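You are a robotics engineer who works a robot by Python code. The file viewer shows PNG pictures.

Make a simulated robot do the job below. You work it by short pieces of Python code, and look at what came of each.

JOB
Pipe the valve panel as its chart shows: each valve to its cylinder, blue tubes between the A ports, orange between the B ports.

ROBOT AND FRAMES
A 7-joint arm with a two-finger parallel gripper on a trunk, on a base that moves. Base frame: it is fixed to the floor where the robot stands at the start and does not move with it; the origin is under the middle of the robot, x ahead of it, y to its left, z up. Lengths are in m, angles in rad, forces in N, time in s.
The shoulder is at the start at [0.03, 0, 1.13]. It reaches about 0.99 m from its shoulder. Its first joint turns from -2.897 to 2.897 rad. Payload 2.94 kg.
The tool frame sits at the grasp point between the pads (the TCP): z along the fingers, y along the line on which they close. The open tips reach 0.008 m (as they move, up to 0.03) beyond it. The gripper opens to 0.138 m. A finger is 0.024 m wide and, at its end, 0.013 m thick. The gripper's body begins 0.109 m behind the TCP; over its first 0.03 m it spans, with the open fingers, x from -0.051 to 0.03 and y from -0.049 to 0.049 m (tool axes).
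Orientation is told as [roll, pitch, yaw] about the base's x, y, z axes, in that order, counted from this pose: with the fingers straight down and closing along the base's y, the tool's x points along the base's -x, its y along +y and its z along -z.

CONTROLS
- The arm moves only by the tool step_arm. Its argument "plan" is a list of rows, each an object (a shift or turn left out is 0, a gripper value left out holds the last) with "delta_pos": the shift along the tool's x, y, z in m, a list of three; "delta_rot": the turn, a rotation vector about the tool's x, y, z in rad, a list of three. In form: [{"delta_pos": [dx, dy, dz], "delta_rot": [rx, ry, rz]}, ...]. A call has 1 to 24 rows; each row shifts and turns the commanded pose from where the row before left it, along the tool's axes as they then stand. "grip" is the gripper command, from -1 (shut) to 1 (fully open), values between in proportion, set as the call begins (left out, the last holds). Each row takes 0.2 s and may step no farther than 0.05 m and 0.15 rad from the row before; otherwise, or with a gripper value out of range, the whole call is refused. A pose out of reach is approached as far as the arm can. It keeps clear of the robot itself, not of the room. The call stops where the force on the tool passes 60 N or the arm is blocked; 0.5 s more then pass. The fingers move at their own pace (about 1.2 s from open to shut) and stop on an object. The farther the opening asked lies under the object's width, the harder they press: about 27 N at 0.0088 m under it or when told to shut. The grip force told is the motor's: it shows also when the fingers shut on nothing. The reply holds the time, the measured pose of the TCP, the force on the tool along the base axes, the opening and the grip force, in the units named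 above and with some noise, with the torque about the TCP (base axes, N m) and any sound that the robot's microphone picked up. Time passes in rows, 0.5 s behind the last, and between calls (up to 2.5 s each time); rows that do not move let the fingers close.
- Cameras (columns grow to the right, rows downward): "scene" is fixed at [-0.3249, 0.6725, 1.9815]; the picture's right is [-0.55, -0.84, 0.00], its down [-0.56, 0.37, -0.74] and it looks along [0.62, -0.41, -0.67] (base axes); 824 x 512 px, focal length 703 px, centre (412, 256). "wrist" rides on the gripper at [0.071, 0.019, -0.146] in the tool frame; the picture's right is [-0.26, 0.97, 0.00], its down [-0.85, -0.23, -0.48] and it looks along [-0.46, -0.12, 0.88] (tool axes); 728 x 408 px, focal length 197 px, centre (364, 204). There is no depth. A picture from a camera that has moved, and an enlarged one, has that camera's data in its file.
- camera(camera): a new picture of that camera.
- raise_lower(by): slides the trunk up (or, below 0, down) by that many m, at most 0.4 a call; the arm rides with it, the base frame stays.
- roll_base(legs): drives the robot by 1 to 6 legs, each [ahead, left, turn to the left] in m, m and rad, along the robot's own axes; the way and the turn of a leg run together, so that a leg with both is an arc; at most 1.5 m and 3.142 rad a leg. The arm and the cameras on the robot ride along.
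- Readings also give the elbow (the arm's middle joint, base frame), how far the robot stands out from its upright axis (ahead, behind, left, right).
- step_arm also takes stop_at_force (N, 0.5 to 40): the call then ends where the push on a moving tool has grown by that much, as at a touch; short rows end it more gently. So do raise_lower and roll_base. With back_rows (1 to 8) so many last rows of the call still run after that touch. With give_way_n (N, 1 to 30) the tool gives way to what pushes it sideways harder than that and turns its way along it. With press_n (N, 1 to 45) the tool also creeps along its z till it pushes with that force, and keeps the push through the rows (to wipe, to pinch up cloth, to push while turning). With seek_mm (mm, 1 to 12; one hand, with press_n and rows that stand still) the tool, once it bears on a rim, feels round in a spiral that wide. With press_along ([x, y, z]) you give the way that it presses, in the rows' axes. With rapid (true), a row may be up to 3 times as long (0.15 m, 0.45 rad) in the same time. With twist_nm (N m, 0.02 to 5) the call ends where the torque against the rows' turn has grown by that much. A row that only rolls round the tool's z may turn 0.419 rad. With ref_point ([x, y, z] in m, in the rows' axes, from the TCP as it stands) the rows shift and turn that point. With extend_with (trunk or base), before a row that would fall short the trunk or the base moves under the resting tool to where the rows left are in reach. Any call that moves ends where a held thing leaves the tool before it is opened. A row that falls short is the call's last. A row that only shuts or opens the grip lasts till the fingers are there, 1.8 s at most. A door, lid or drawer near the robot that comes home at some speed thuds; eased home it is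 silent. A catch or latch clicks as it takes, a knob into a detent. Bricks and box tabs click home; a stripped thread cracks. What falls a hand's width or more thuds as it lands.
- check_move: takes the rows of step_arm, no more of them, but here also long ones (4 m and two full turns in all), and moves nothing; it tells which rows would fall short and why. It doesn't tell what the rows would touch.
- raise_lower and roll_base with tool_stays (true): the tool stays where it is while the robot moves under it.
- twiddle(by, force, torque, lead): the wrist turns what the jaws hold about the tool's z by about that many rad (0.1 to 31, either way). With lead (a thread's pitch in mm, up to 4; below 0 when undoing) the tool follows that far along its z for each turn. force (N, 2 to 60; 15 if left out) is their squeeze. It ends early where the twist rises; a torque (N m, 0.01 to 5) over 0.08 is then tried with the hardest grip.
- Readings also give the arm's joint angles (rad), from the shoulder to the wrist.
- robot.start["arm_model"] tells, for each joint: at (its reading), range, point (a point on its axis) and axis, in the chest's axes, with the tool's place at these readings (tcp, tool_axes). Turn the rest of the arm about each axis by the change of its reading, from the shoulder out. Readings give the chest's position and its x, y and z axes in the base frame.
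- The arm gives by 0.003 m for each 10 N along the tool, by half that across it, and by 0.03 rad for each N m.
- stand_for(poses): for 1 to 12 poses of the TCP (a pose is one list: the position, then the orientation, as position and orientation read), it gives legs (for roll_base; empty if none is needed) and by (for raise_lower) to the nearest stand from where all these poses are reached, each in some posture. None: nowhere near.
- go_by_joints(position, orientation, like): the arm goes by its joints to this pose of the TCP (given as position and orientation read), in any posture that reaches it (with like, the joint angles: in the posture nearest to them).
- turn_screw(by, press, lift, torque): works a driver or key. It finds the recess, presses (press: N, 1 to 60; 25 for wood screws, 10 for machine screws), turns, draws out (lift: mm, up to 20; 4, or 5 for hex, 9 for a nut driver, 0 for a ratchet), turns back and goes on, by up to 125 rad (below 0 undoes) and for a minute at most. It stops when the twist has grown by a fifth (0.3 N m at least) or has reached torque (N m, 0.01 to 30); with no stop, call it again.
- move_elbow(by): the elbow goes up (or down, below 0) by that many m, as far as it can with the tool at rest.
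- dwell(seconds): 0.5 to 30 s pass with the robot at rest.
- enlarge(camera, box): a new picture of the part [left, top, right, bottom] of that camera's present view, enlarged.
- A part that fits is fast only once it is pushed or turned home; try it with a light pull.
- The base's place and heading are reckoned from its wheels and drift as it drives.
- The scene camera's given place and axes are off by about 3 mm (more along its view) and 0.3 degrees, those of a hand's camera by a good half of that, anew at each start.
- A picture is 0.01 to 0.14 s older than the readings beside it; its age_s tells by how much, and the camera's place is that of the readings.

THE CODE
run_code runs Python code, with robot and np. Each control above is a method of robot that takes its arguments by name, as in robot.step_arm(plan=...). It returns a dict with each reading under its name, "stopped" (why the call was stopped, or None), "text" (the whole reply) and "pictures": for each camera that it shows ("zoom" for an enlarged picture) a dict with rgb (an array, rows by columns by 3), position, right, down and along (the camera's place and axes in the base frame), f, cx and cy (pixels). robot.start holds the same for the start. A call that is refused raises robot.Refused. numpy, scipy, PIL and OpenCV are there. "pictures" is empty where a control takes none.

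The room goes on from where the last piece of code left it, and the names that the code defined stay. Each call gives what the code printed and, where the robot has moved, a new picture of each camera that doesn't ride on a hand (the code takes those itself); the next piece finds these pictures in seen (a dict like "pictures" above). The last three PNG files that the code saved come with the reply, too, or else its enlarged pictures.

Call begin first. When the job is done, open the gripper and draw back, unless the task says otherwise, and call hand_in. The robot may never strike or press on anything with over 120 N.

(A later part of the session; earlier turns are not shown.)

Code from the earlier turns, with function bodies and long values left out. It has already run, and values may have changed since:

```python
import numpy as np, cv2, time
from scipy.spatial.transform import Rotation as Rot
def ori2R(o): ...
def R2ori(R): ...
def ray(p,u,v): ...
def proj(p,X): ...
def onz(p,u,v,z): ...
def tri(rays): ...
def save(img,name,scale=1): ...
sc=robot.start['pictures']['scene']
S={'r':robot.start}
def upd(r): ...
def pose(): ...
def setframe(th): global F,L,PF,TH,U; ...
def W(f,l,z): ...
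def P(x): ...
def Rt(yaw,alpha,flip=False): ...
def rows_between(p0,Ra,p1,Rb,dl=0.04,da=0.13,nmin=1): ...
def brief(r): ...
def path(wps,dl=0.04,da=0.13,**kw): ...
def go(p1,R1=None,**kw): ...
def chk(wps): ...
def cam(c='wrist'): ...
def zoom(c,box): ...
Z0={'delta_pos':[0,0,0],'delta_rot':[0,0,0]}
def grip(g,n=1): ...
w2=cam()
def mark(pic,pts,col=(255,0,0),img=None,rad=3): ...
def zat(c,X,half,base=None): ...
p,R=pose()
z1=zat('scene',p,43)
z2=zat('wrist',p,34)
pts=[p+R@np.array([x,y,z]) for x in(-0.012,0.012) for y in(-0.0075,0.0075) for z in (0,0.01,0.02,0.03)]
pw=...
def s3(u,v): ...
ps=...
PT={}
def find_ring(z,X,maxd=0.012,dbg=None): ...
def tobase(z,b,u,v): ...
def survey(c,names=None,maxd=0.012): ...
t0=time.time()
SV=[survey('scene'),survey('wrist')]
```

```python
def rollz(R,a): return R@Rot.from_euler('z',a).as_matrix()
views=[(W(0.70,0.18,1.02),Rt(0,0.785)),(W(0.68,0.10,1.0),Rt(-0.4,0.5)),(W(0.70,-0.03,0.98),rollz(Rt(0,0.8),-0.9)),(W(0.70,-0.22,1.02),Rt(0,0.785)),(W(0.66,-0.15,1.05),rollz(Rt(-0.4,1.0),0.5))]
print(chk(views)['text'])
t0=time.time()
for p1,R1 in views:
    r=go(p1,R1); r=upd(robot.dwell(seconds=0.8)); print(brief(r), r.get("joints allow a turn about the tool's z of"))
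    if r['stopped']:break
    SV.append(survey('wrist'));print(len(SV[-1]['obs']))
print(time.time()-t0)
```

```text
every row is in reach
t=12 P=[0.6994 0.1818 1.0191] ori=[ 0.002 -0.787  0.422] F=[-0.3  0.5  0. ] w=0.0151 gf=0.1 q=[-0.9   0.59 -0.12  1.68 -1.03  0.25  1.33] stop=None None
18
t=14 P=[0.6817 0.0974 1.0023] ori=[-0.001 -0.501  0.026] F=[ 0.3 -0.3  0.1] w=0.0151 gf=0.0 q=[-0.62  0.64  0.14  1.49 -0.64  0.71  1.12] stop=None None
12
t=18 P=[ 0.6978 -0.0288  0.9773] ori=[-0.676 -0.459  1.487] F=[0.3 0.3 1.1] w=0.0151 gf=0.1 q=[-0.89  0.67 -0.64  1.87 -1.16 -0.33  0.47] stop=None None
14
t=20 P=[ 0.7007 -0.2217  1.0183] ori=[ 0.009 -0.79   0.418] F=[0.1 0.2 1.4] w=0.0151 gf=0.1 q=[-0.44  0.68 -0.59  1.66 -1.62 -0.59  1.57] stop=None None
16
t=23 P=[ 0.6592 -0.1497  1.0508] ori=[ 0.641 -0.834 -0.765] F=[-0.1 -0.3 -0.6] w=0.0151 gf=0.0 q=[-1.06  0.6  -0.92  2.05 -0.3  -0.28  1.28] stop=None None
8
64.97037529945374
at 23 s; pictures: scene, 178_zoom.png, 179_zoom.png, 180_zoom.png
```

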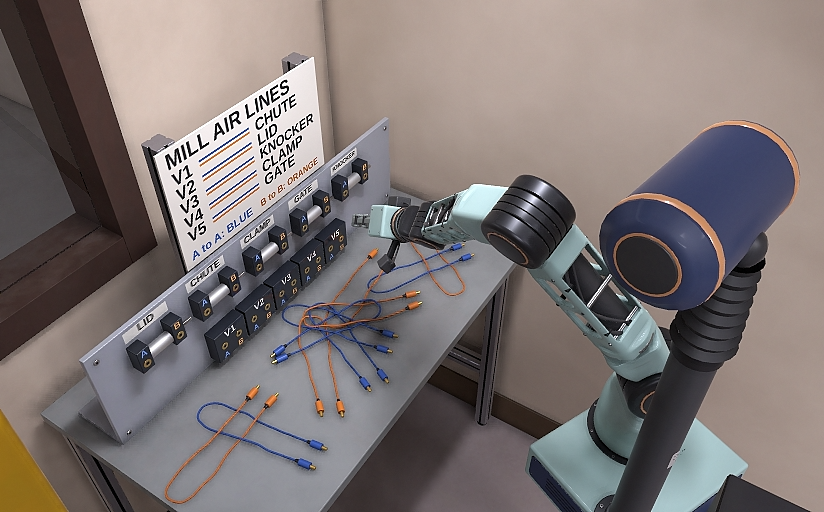

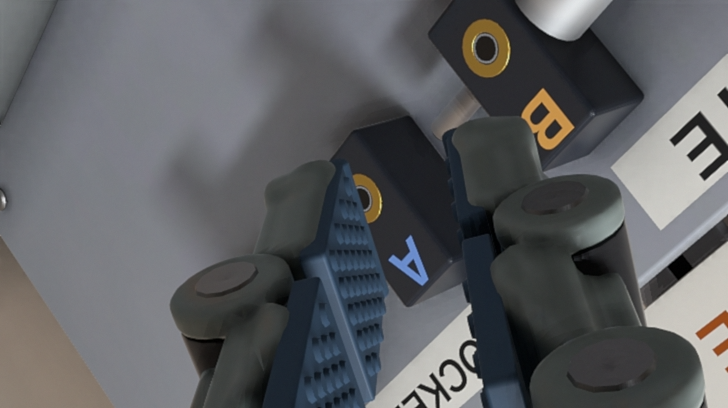

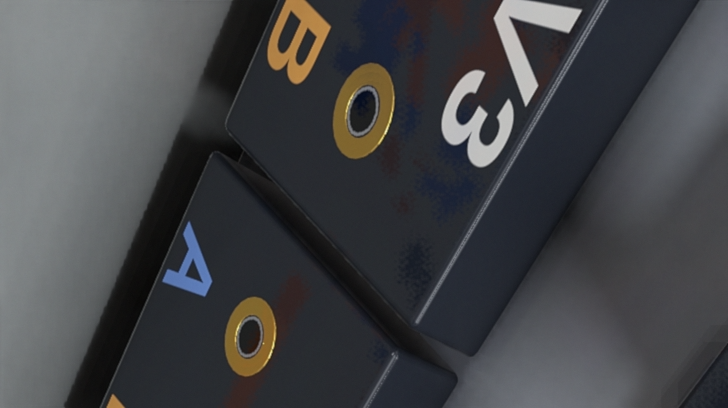

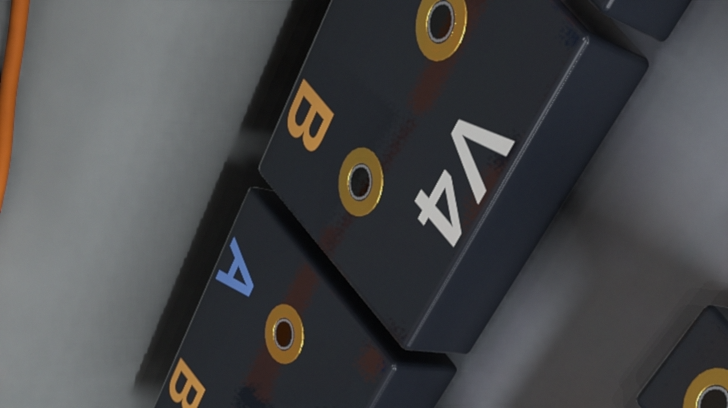

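```python
from scipy.optimize import least_squares
names=list(PT)
def camM(c): 
    M=np.stack([c['right'],c['down'],c['along']],1).astype(float)
    u,_,vt=np.linalg.svd(M);return u@vt
def ba(SV,dist=False,perview=0,show=True):
    nv=len(SV)
    def unpack(x): return x[:60].reshape(20,3),x[60:66],x[66:72],x[72:76],x[76:].reshape(nv,6)
    def res(x,split=False):
        X,cw,cs,k,pv=unpack(x);out=[];sp=[]
        for i,s in enumerate(SV):
            M=camM(s['cam']);o=np.array(s['cam']['position']);c=cs if s['c']=='scene' else cw
            c=c+pv[i]
            o=o+M@c[:3];M=M@Rot.from_rotvec(c[3:]).as_matrix()
            kk=k[2:] if s['c']=='scene' else k[:2]
            e=[]
            for n,(uv,_) in s['obs'].items():
                d=M.T@(X[names.index(n)]-o);q=d[:2]/d[2];q=q*(1+kk[0]+kk[1]*(q@q))
                e.append((q-uv)*d[2]*1000)
            out+=list(np.ravel(e)/0.15);sp.append(np.array(e))
        if split:return sp
        out+=list(cw[:3]/0.002)+list(cw[3:]/0.004)+list(cs[:3]/0.005)+list(cs[3:]/0.006)+list(k/(0.05 if dist else 1e-6))
        out+=list((pv/np.array([1,1,1,1,1,1.])).ravel()/(perview if perview else 1e-6))
        return np.array(out)
    x0=np.concatenate([np.ravel([PT[n] for n in names]),np.zeros(16+6*nv)])
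    s=least_squares(res,x0,x_scale=1e-3,loss='soft_l1',f_scale=3)
    X,cw,cs,k,pv=unpack(s.x)
    print('cost',s.cost,'wrist',cw,'scene',cs,'k',k)
    print('rms mm',[round(float(np.sqrt((e**2).mean())),3) for e in res(s.x,True)])
    if perview: print(pv*1000)
    if show:
        for n,x in zip(names,X):print(n,P(x))
    return dict(zip(names,X)),cw,cs,k
A=ba(SV,show=False);B=ba(SV,dist=True);C=ba(SV,perview=0.001)
save(np.zeros((8,8,3)),'a.png')
```

```text
cost 889.7375483816659 wrist [-0.0009  0.0033  0.0005  0.0077  0.0041  0.0051] scene [ 0.0045 -0.0134  0.0005 -0.0131 -0.0017 -0.0059] k [-0.  0. -0.  0.]
rms mm [0.305, 0.824, 0.386, 0.663, 0.53, 0.386, 0.474]
cost 777.3592318363202 wrist [-0.0015  0.003   0.0017  0.0066  0.006   0.0053] scene [ 0.0007 -0.0094  0.0042 -0.011   0.0011 -0.0043] k [-0.0062  0.0005 -0.0088  0.0864]
rms mm [0.131, 0.77, 0.391, 0.548, 0.569, 0.341, 0.487]
LIDA [0.8096 0.3173 0.9833]
LIDB [0.8116 0.2387 0.9819]
CHUTEA [0.8125 0.1696 0.9813]
CHUTEB [0.8133 0.0904 0.9806]
CLAMPA [0.8138 0.0205 0.9799]
CLAMPB [ 0.8146 -0.0595  0.9791]
GATEA [ 0.8152 -0.1297  0.9786]
V1A [0.8121 0.1515 0.8615]
V1B [0.8125 0.1098 0.861 ]
V2A [0.8129 0.062  0.8603]
V3A [ 0.8137 -0.0279  0.8594]
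V4A [ 0.8143 -0.1181  0.8584]
V5A [ 0.8151 -0.2089  0.8573]
V5B [ 0.8154 -0.2514  0.8569]
KNOCKERB [ 0.8145 -0.3606  0.9784]
GATEB [ 0.8161 -0.2109  0.9773]
KNOCKERA [ 0.8155 -0.2807  0.9776]
V2B [0.8133 0.0201 0.8599]
V3B [ 0.814  -0.0699  0.8589]
V4B [ 0.8147 -0.1604  0.8579]
cost 12.536616085232495 wrist [-0.     -0.0005  0.0007 -0.0007  0.0012  0.0023] scene [ 0.0008  0.001  -0.0003 -0.0049  0.0008 -0.0008] k [ 0. -0.  0. -0.]
rms mm [0.031, 0.039, 0.042, 0.065, 0.03, 0.03, 0.034]
[[ 0.0313  0.0381 -0.0109 -0.132   0.0209 -0.0212]
 [ 1.0008 -1.3766  0.2402  1.1984  0.3019  0.7002]
 [-0.1147 -0.1112 -0.3418  0.2221 -0.1303  0.1942]
 [ 0.0119  0.2199 -0.0439 -0.3152  0.3066 -0.1426]
 [-0.6694 -0.0565  0.2228 -0.3141 -0.2513 -0.2221]
 [-0.1993  0.0116  0.4521 -0.4301 -0.5588  0.3066]
 [ 0.0004  1.1421 -0.358  -0.3298  0.4021 -0.6927]]
LIDA [0.8155 0.3199 0.9782]
LIDB [0.8154 0.2399 0.9781]
CHUTEA [0.8153 0.1699 0.978 ]
CHUTEB [0.8151 0.0899 0.9779]
CLAMPA [0.815  0.0198 0.9779]
CLAMPB [ 0.8147 -0.0602  0.9779]
GATEA [ 0.8146 -0.1302  0.9778]
V1A [0.8153 0.1509 0.858 ]
V1B [0.8153 0.1089 0.8579]
V2A [0.8152 0.0609 0.8579]
V3A [ 0.815  -0.0291  0.8579]
V4A [ 0.8148 -0.1192  0.8578]
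V5A [ 0.8145 -0.2092  0.8578]
V5B [ 0.8145 -0.2512  0.8577]
KNOCKERB [ 0.8141 -0.3603  0.9777]
GATEB [ 0.8144 -0.2102  0.9778]
KNOCKERA [ 0.8143 -0.2803  0.9777]
V2B [0.8151 0.0188 0.8579]
V3B [ 0.8149 -0.0711  0.8578]
V4B [ 0.8147 -0.1612  0.8578]
at 23 s; pictures: a.png
```

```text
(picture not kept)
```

```python
PT,CW,CS,_=C
setframe(0.423)
for n in names: print(n,P(PT[n]),end='; ')
def fix(p,c):
    p=dict(p);cc=CS if c=='scene' else CW
    M=camM(p);p['position']=np.array(p['position'])+M@cc[:3];M=M@Rot.from_rotvec(cc[3:]).as_matrix()
    p['right'],p['down'],p['along']=M.T;return p
def cam(c='wrist'): return fix(robot.camera(camera=c)['pictures'][c],c)
def zoom(c,box): return fix(robot.enlarge(camera=c,box=[int(round(b)) for b in box])['pictures']['zoom'],c)
sc=fix(robot.start['pictures']['scene'],'scene')
def ortho(pics,f0,f1,l0,l1,z,res=0.0008,grid=0.05):
    H=int((f1-f0)/res);Wd=int((l1-l0)/res)
    ff,ll=np.meshgrid(f1-(np.arange(H)+.5)*res,l1-(np.arange(Wd)+.5)*res,indexing='ij')
    X=ff[...,None]*F+ll[...,None]*L+z*U
    out=np.zeros((H,Wd,3),np.uint8)
    for p in pics:
        uv=proj(p,X).astype(np.float32)-0.5;h,w=p['rgb'].shape[:2]
        ok=(uv[...,0]>=0)&(uv[...,0]<=w-1)&(uv[...,1]>=0)&(uv[...,1]<=h-1)&((X-p['position'])@p['along']>0)
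        im=cv2.remap(p['rgb'],uv[...,0],uv[...,1],cv2.INTER_LINEAR);out[ok]=im[ok]
    if grid:
        for f in np.arange(np.ceil(f0/grid)*grid,f1,grid):
            y=int((f1-f)/res);cv2.putText(out,f'{f:.2f}',(0,y+4),0,0.4,(255,255,0),1)
            for l in np.arange(np.ceil(l0/grid)*grid,l1,grid): cv2.circle(out,(int((l1-l)/res),y),1,(255,255,0),-1)
        for l in np.arange(np.ceil(l0/grid)*grid,l1,grid): cv2.putText(out,f'{l:.2f}',(int((l1-l)/res)-16,H-4),0,0.4,(255,255,0),1)
    return out
def tiles(c,pts,k=3,base=None):
    b=base or (sc if c=='scene' else cam());Wd,H=(824,512) if c=='scene' else (728,408)
    uv=proj(b,np.array(pts));uv=uv[(np.array(pts)-b['position'])@b['along']>0.01];uv=uv[(uv[:,0]>0)&(uv[:,0]<Wd)&(uv[:,1]>0)&(uv[:,1]<H)]
    w,h=Wd/k,H/k;out=[b] if c!='scene' else []
    if not len(uv):return out
    u0,v0=uv.min(0)-2
    cells=sorted({(int((u-u0)//(w-4)),int((v-v0)//(h-4))) for u,v in uv})
    for i,j in cells:
        a=np.clip(u0+i*(w-4),0,Wd-w);bb=np.clip(v0+j*(h-4),0,H-h)
        out.append(zoom(c,[a,bb,a+w,bb+h]))
    return out
def gridpts(f0,f1,l0,l1,z): return [W(f,l,z) for f in np.linspace(f0,f1,30) for l in np.linspace(l0,l1,40)]
r=go(W(0.60,-0.02,1.12),Rt(0,-0.1));r=grip(1,3);print(brief(r))
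TW=tiles('wrist',gridpts(0.42,0.85,-0.55,0.55,0.8))
print(len(TW))
save(ortho(TW,0.40,0.86,-0.62,0.58,0.803),'a.png')
save(np.rot90(TW[0]['rgb'],2),'w.png',2)
```

```text
LIDA [0.8149 0.3215 0.9782]; LIDB [0.8149 0.2416 0.9781]; CHUTEA [0.8149 0.1715 0.978 ]; CHUTEB [0.8149 0.0915 0.9779]; CLAMPA [0.8149 0.0214 0.9779]; CLAMPB [ 0.8149 -0.0586  0.9779]; GATEA [ 0.8149 -0.1286  0.9778]; V1A [0.815  0.1526 0.858 ]; V1B [0.8151 0.1106 0.8579]; V2A [0.815  0.0625 0.8579]; V3A [ 0.815  -0.0275  0.8579]; V4A [ 0.815  -0.1175  0.8578]; V5A [ 0.815  -0.2076  0.8578]; V5B [ 0.815  -0.2496  0.8577]; KNOCKERB [ 0.8148 -0.3587  0.9777]; GATEB [ 0.8148 -0.2086  0.9778]; KNOCKERA [ 0.8149 -0.2786  0.9777]; V2B [0.815  0.0205 0.8579]; V3B [ 0.815  -0.0695  0.8578]; V4B [ 0.815  -0.1595  0.8578]; t=27 P=[ 0.6    -0.0183  1.1214] ori=[0.001 0.102 0.421] F=[ 0.4 -0.7 -0.2] w=0.1379 gf=0.0 q=[-0.18  0.7   0.47  1.01 -0.28  1.59  0.15] stop=None
8
at 27 s; pictures: scene, a.png, w.png
```

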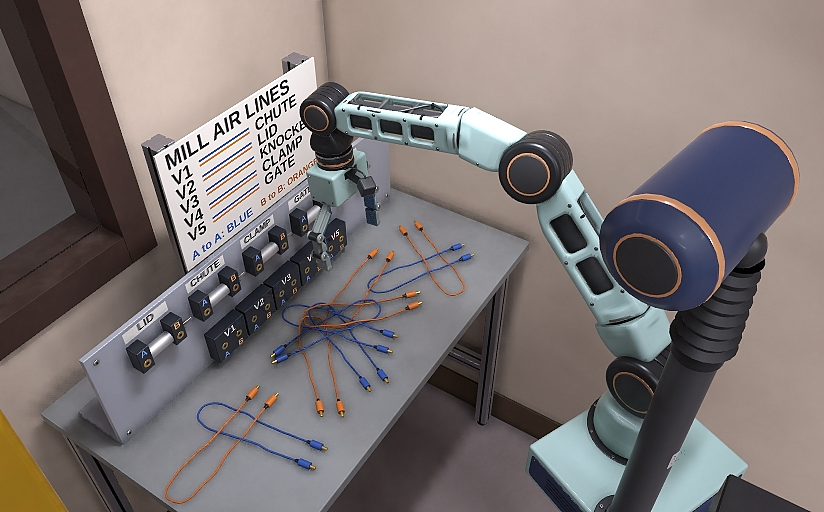

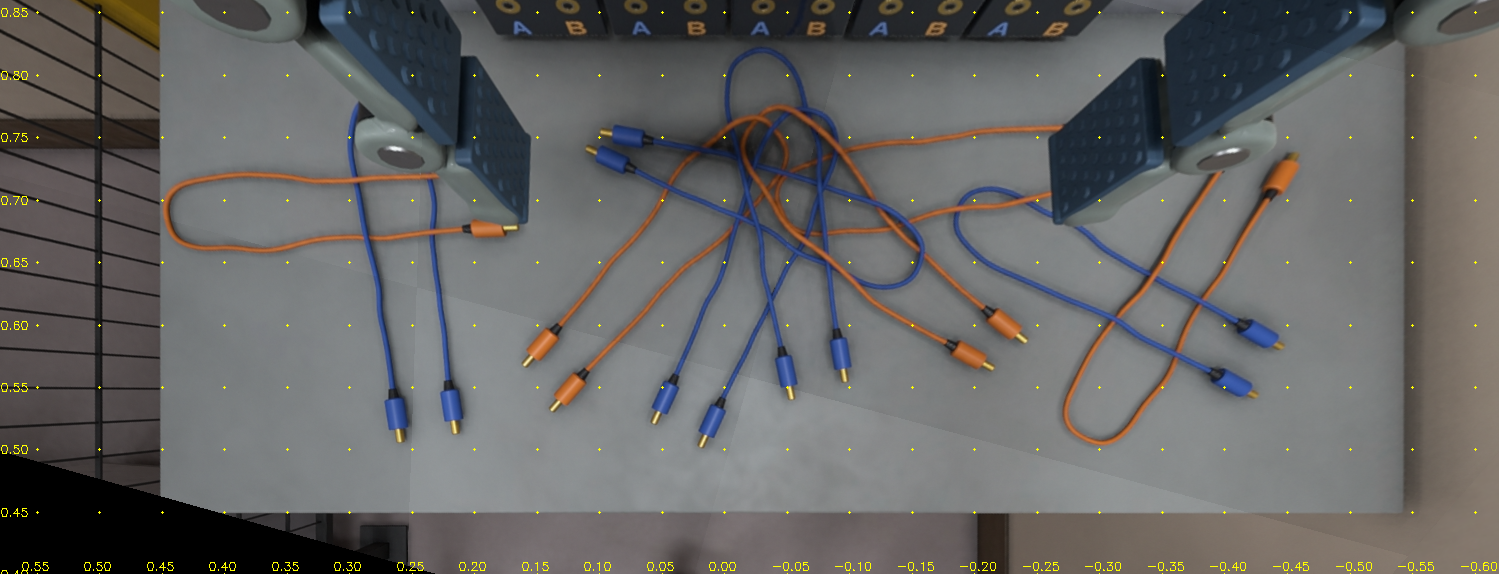

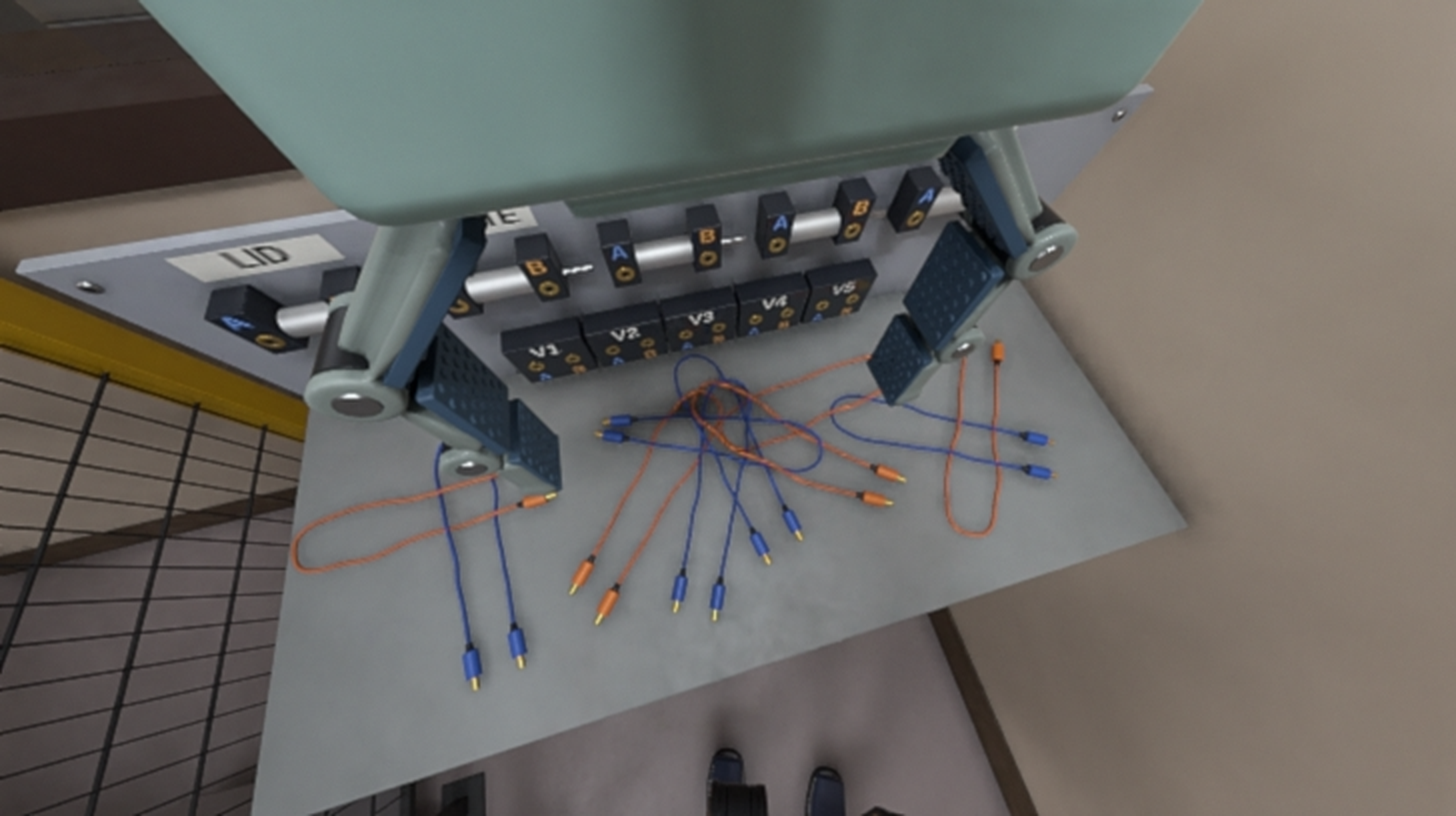

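```python
X0=W(0.53,0.24,0.808)
zs=zat('scene',X0,43)
r=go(W(0.56,0.24,0.90),Rt(0,0.0));r=upd(robot.dwell(seconds=0.6));print(brief(r))
zw=zat('wrist',X0,40)
save(zs['rgb'],'a.png',1.5);save(zw['rgb'],'b.png',2)
save(np.vstack([ortho([zs],0.49,0.58,0.18,0.30,0.808,0.0002,0.01),ortho([zw],0.49,0.58,0.18,0.30,0.808,0.0002,0.01)]),'c.png')
```

```text
t=30 P=[0.559  0.2374 0.8997] ori=[-0.005 -0.004  0.427] F=[-0.3  0.7 -0.5] w=0.1379 gf=0.1 q=[-0.61  0.85  0.41  1.39 -0.37  0.97  0.68] stop=None
at 30 s; pictures: scene, a.png, b.png, c.png
```

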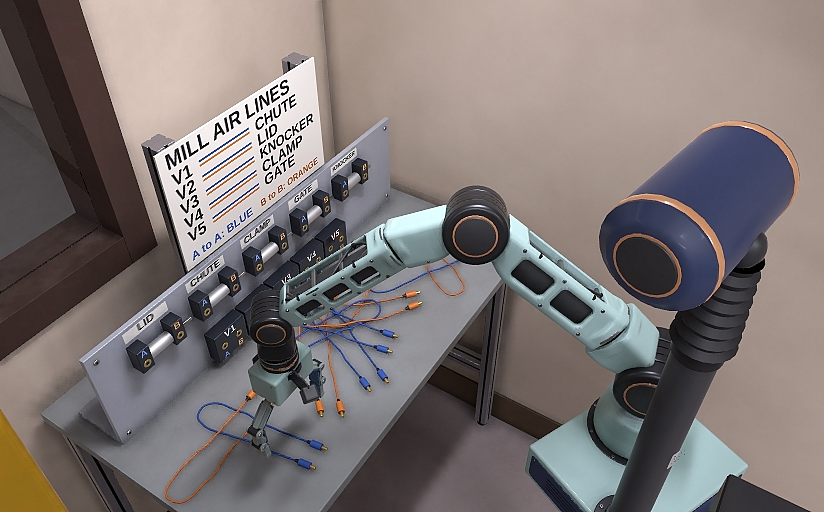

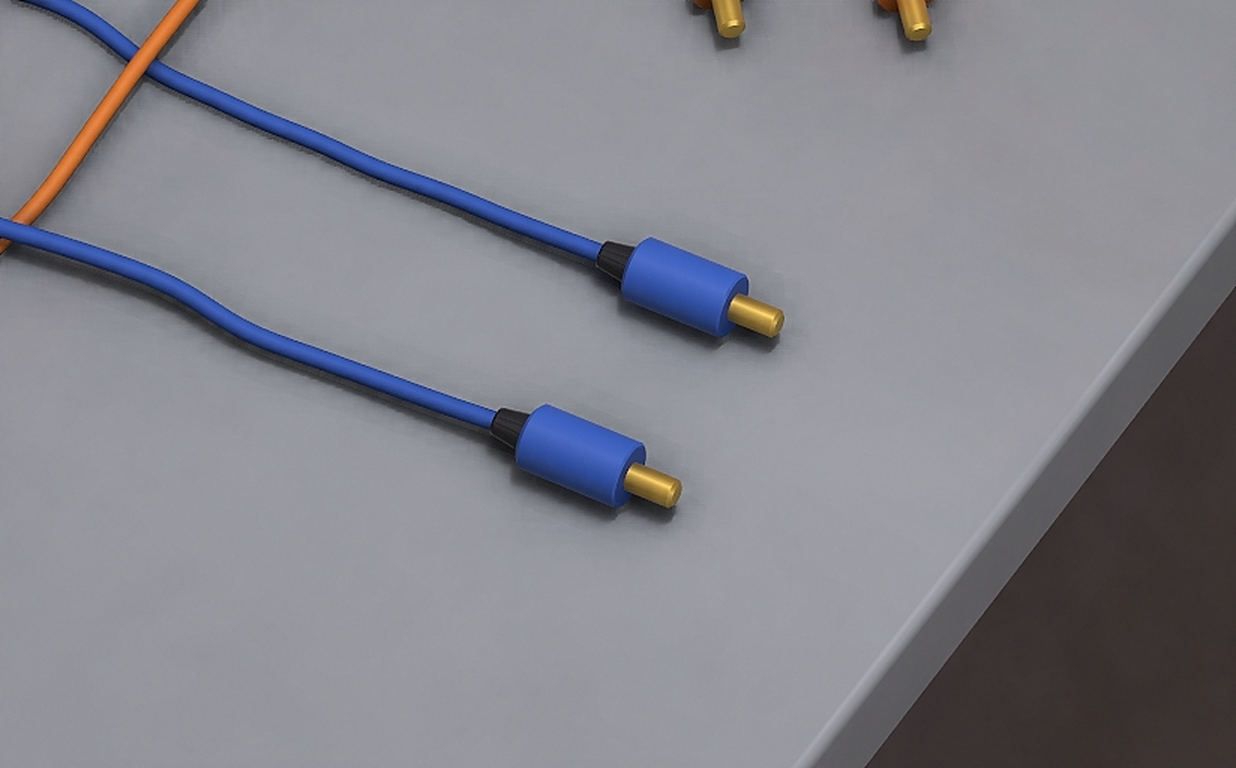

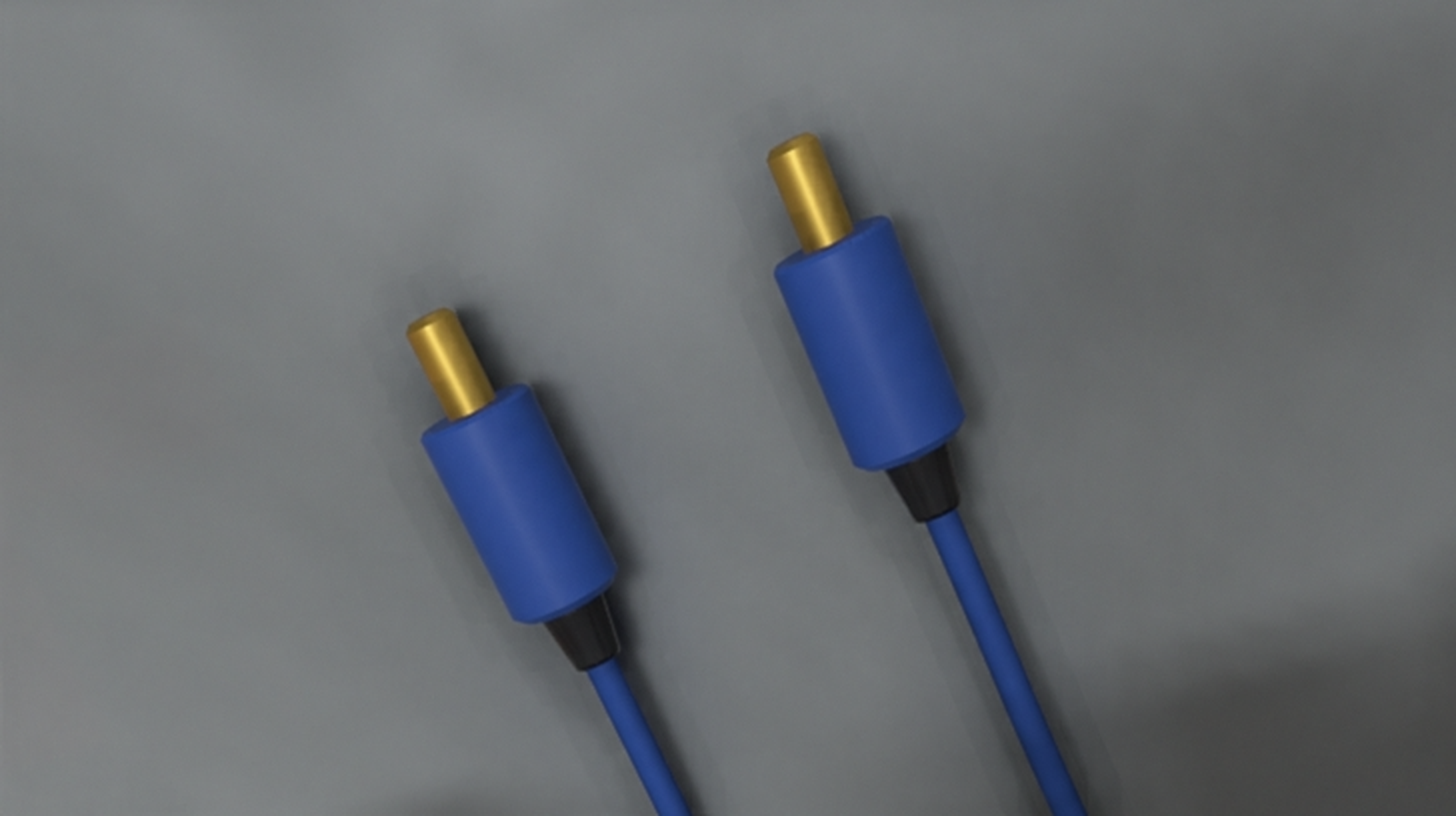

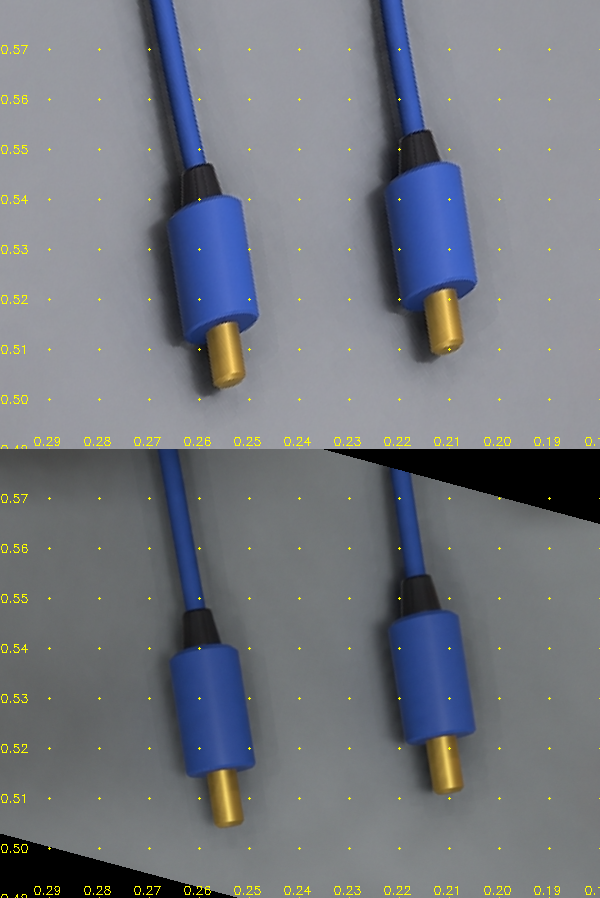

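```python
def gw(w): return float(np.clip(w/0.138*2-1,-1,1))
def guarded(d,force=3,step=0.002,**kw):
    p,R=pose();d=np.array(d);n=int(min(24,np.ceil(np.linalg.norm(d)/step)))
    return upd(robot.step_arm(plan=[{'delta_pos':[float(x) for x in R.T@d/n],'delta_rot':[0,0,0]}]*n,stop_at_force=force,**kw))
def settle(p1,R1,n=2):
    for i in range(n):
        p,R=pose()
        if i and np.linalg.norm(p-p1)<0.0003 and np.linalg.norm(Rot.from_matrix(R.T@R1).as_rotvec())<0.004:break
        r=upd(robot.step_arm(plan=rows_between(p,R,np.array(p1),R1,0.02,0.1)+[Z0]))
        if r['stopped']: print('STOP',r['stopped']);break
    return S['r']
r=grip(gw(0.014),3)
r=go(W(0.56,0.35,0.845),Rt(0,0));r=settle(W(0.56,0.35,0.845),Rt(0,0));print(brief(r))
r=guarded([0,0,-0.035],2.5,0.0015);print(r['text'])
r=upd(robot.dwell(seconds=0.5));print(brief(r))
p,R=pose()
save(zat('scene',p,43)['rgb'],'a.png')
r=go(p+U*0.03);print(brief(r))
r=go(W(0.56,0.35,0.845),Rt(0,np.pi/4));r=settle(W(0.56,0.35,0.845),Rt(0,np.pi/4));print(brief(r))
r=guarded([0,0,-0.035],2.5,0.0015);print(r['text'])
r=upd(robot.dwell(seconds=0.5));print(brief(r))
p,R=pose()
save(zat('scene',p+0.05*U-0.05*F,70)['rgb'],'b.png')
r=go(p+U*0.05);print(brief(r))
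```

```text
t=34 P=[0.5593 0.3504 0.8436] ori=[-0.004 -0.001  0.418] F=[0.  0.  0.2] w=0.0144 gf=0.0 q=[-0.83  1.09  0.39  1.08 -0.41  1.04  0.82] stop=None
time: 37.3
position: [0.3659, 0.5477, 0.8278]
orientation: [-0.004, 0.001, 0.418]
ft_force: [-0.1, -0.6, 0.4]
ft_torque: [-0.01, 0.0, 0.0]
grip_width: 0.0144
grasp_force: 0.1
joint angles: [-0.829, 1.114, 0.386, 1.087, -0.412, 1.014, 0.819]
elbow: [0.2494, 0.2586, 1.2585]
joints allow a turn about the tool's z of: [2.793, -4.014]
trunk travel left (down, up): [-0.349, 0.104]
robot x, y, heading: [0.0002, 0.001, 0.005]
stands out: [0.418, 0.283, 0.603, 0.283]
chest position: [0.0002, 0.0001, 1.1296]
chest axes: [[1.0, 0.0, 0.0], [0.0, 1.0, 0.0], [0.0, 0.0, 1.0]]
stopped in row 13: the force on the tool changed by as much as was asked; the commanded pose now lies on the row's line, as far along as the tool got
t=38 P=[0.5585 0.3492 0.8278] ori=[-0.004  0.001  0.418] F=[-0.4 -0.7 -0.1] w=0.0144 gf=0.1 q=[-0.83  1.11  0.39  1.09 -0.41  1.01  0.82] stop=None
t=38 P=[0.5573 0.3507 0.8575] ori=[-0.002 -0.003  0.418] F=[ 0.3 -0.6 -0.5] w=0.0144 gf=0.0 q=[-0.83  1.06  0.39  1.1  -0.4   1.05  0.82] stop=None
t=42 P=[0.5595 0.3491 0.8435] ori=[ 0.002 -0.787  0.423] F=[ 0.2 -1.2 -0.6] w=0.0144 gf=0.1 q=[-1.81  1.08 -0.76  1.76 -0.94  0.04  2.04] stop=None
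time: 45.2
position: [0.3654, 0.5476, 0.8288]
orientation: [0.0, -0.789, 0.422]
ft_force: [-0.9, 0.6, 0.3]
ft_torque: [0.03, 0.01, 0.06]
grip_width: 0.0144
grasp_force: 0.0
joint angles: [-1.824, 1.138, -0.784, 1.752, -0.909, 0.01, 2.054]
elbow: [-0.034, 0.3337, 1.254]
joints allow a turn about the tool's z of: [3.142, -5.585]
trunk travel left (down, up): [-0.349, 0.104]
robot x, y, heading: [0.0002, 0.001, 0.005]
stands out: [0.399, 0.283, 0.578, 0.283]
chest position: [0.0001, 0.0001, 1.1296]
chest axes: [[1.0, 0.0, 0.0001], [0.0, 1.0, 0.0], [-0.0001, 0.0, 1.0]]
stopped in row 14: the force on the tool changed by as much as was asked; the commanded pose now lies on the row's line, as far along as the tool got
t=46 P=[0.5582 0.349  0.8288] ori=[-0.001 -0.788  0.421] F=[0.3 0.5 0.2] w=0.0144 gf=0.1 q=[-1.82  1.14 -0.78  1.75 -0.91  0.01  2.05] stop=None
t=47 P=[0.5612 0.3496 0.8775] ori=[-0.001 -0.788  0.424] F=[-0.7  0.7  0.4] w=0.0144 gf=0.1 q=[-1.77  0.97 -0.71  1.78 -0.94  0.1   1.95] stop=None
at 47 s; pictures: scene, a.png, b.png
```

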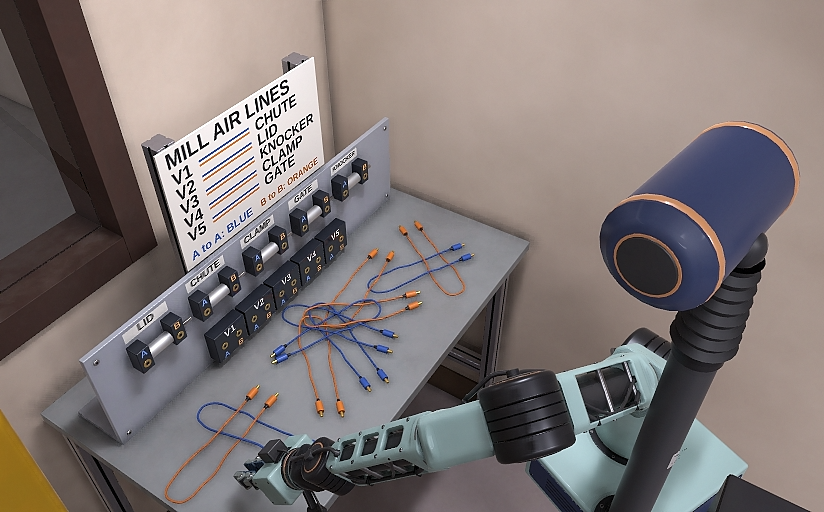

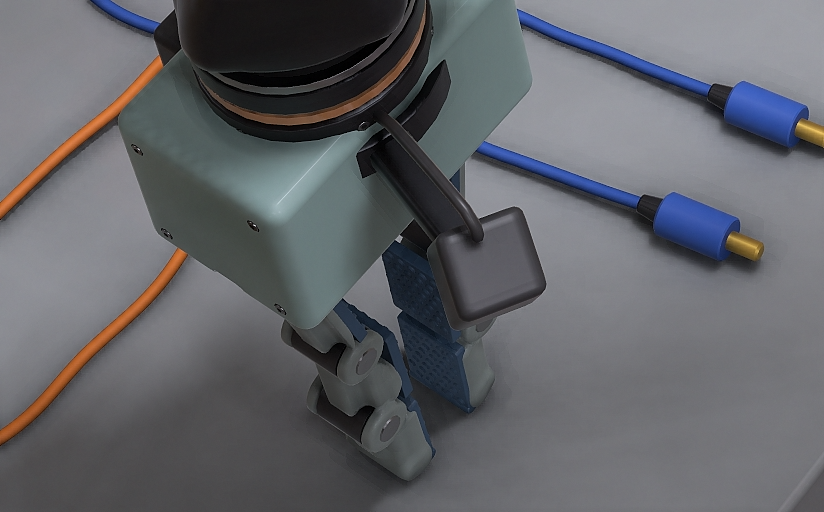

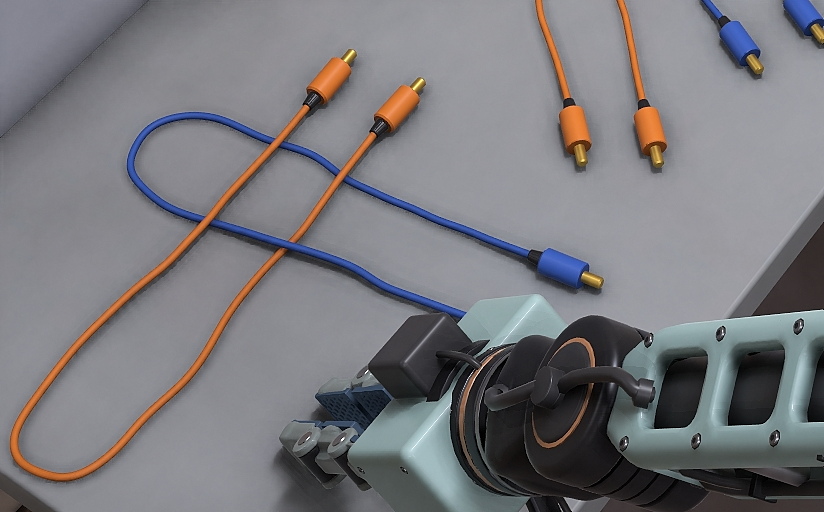

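```python
AM=robot.start['arm_model']
def fk(q,allj=False):
    Tm=np.eye(4);pts=[]
    for i in range(7):
        a=np.array(AM['axis'][i]);a=a/np.linalg.norm(a);pt=np.array(AM['point'][i])
        pts.append(Tm[:3,:3]@pt+Tm[:3,3])
        Rj=Rot.from_rotvec(a*(q[i]-AM['at'][i])).as_matrix();Tj=np.eye(4);Tj[:3,:3]=Rj;Tj[:3,3]=pt-Rj@pt
        Tm=Tm@Tj
    p=Tm[:3,:3]@np.array(AM['tcp'])+Tm[:3,3];R=Tm[:3,:3]@np.array(AM['tool_axes']).T
    return (p,R,pts) if allj else (p,R)
def chest():
    r=S['r'];return np.array(r['chest position']),np.array(r['chest axes']).T
QR=np.array(AM['range'])
def ik(p,R,q0=None,w=0.02):
    c,Rc=chest();pl=Rc.T@(p-c);Rl=Rc.T@R
    if q0 is None:q0=np.array([-np.arctan2(pl[1],pl[0]),0.5,0,1.6,0,0.6,0])
    def f(q):
        a,b=fk(q);return np.concatenate([(a-pl)*10,Rot.from_matrix(Rl.T@b).as_rotvec()*3,w*(q-q0)*np.array([0.3,0.3,3,0.3,1,0.3,0.3])])
    s=least_squares(f,np.clip(q0,QR[:,0]+.06,QR[:,1]-.06),bounds=(QR[:,0]+.05,QR[:,1]-.05))
    return s.x,np.linalg.norm(s.fun[:6])
c,Rc=chest();a,b=fk(S['r']['joint angles']);print(c+Rc@a,S['r']['position'])
r=go(W(0.52,0.25,1.05),Rt(0,0.3));print(brief(r))
tp,tR=W(0.42,-0.17,1.12),Rt(-0.423,0.0)
q,e=ik(tp,tR);print(q,e)
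r=upd(robot.go_by_joints(position=list(tp),orientation=list(R2ori(tR)),like=list(q)));print(brief(r))
r=upd(robot.roll_base(legs=[[0,0,0.418],[0.09,0,0]]));print(r['text'])
```

```text
[0.3679 0.5483 0.8767] [0.3682, 0.5492, 0.8775]
t=48 P=[0.5184 0.2504 1.0518] ori=[ 0.008 -0.299  0.418] F=[-0.6 -0.2 -0.1] w=0.0144 gf=0.0 q=[-0.85  0.38  0.18  1.7  -0.3   0.83  0.76] stop=None
[-0.0403  0.1355 -0.      1.79    0.0004  1.2156  0.0401] 7.953373631271135e-06
t=50 P=[ 0.42   -0.1704  1.1217] ori=[ 0.008 -0.004 -0.003] F=[-0.3 -0.1  1.1] w=0.0144 gf=0.0 q=[-0.06  0.13 -0.02  1.79  0.01  1.22  0.03] stop=None
time: 53.0
position: [0.4896, 0.2341, 1.1194]
orientation: [0.001, -0.002, 0.412]
ft_force: [-1.2, -0.1, -0.3]
ft_torque: [-0.03, -0.01, 0.03]
grip_width: 0.0144
grasp_force: 0.1
joint angles: [-0.058, 0.136, -0.021, 1.789, 0.005, 1.215, 0.038]
elbow: [0.183, 0.0868, 1.4803]
trunk travel left (down, up): [-0.349, 0.104]
robot x, y, heading: [0.0822, 0.0391, 0.413]
stands out: [0.504, 0.283, 0.283, 0.283]
chest position: [0.083, 0.0352, 1.1293]
chest axes: [[0.9157, 0.4018, -0.0003], [-0.4018, 0.9157, 0.0], [0.0003, 0.0001, 1.0]]
at 53 s; pictures: scene
```

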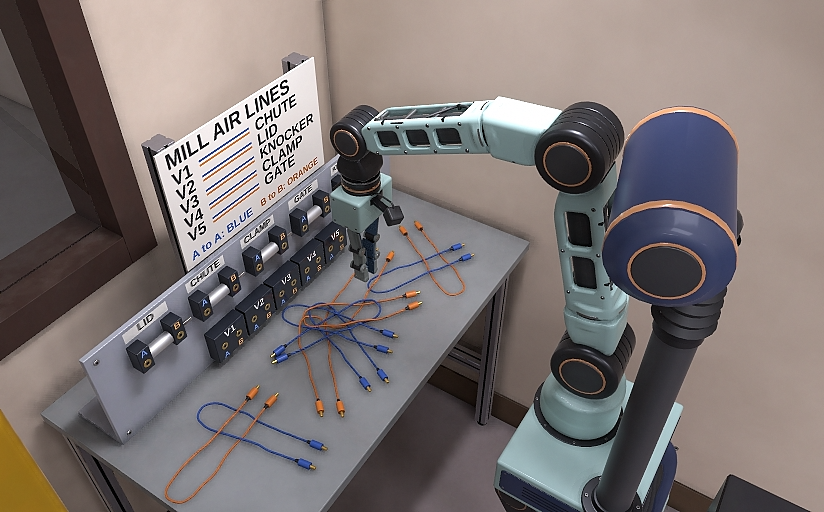

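```python
def posefit(s,PTs,prior=(0.003,0.004)):
    M=camM(s['cam']);o=np.array(s['cam']['position'])
    def res(c):
        oo=o+c[:3];MM=Rot.from_rotvec(c[3:]).as_matrix()@M;e=[]
        for n,(uv,_) in s['obs'].items():
            d=MM.T@(PTs[n]-oo);e+=list((d[:2]/d[2]-uv)*d[2]/0.0001)
        return np.array(e+list(c[:3]/prior[0])+list(c[3:]/prior[1]))
    x=least_squares(res,np.zeros(6),x_scale=1e-3,loss='soft_l1',f_scale=2)
    return x.x,np.sqrt(np.mean(x.fun[:-6]**2))*0.1
SV2=[]
sub=['LIDA','CHUTEA','CLAMPA','GATEB','KNOCKERB','V1A','V2A','V3B','V4B','V5B','CHUTEB','GATEA']
for p1,R1 in [(W(0.70,0.0,1.02),Rt(0,0.785)),(W(0.72,0.15,0.98),Rt(0,0.785)),(W(0.72,-0.2,0.98),Rt(0,0.785))]:
    r=go(p1,R1); r=upd(robot.dwell(seconds=0.6)); print(brief(r))
    s=survey('wrist',sub,maxd=0.02);SV2.append(s);x,e=posefit(s,PT,(0.01,0.02));print(len(s['obs']),P(x[:3]),P(x[3:]),e)
save(np.rot90(cam()['rgb'],2),'w.png',1.5)
```

```text
t=56 P=[0.6994 0.0009 1.0206] ori=[ 0.007 -0.783  0.414] F=[ 0.2 -0.8  0.4] w=0.0144 gf=0.1 q=[-0.02  0.3  -0.    2.15  0.01 -0.1  -0.  ] stop=None
11 [-0.0013  0.003   0.0001] [-0.0006 -0.001   0.0043] 0.04956941272076967
t=57 P=[0.7222 0.1479 0.9802] ori=[-0.001 -0.787  0.428] F=[-0.3  0.3  0.2] w=0.0144 gf=0.2 q=[-0.78  0.54 -0.5   2.01  0.43 -0.1  -0.03] stop=None
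10 [-0.0016  0.0036  0.0001] [-0.0016  0.0017  0.0039] 0.033287020961463604
t=60 P=[ 0.7158 -0.2007  0.9766] ori=[-0.002 -0.786  0.427] F=[ 0.1 -0.4 -0.2] w=0.0144 gf=0.1 q=[ 0.98  0.62  0.66  1.96 -0.63 -0.04  0.08] stop=None
11 [-0.0008  0.0032 -0.0004] [-0.0009  0.0014  0.0043] 0.03446276790530961
at 60 s; pictures: scene, w.png
```

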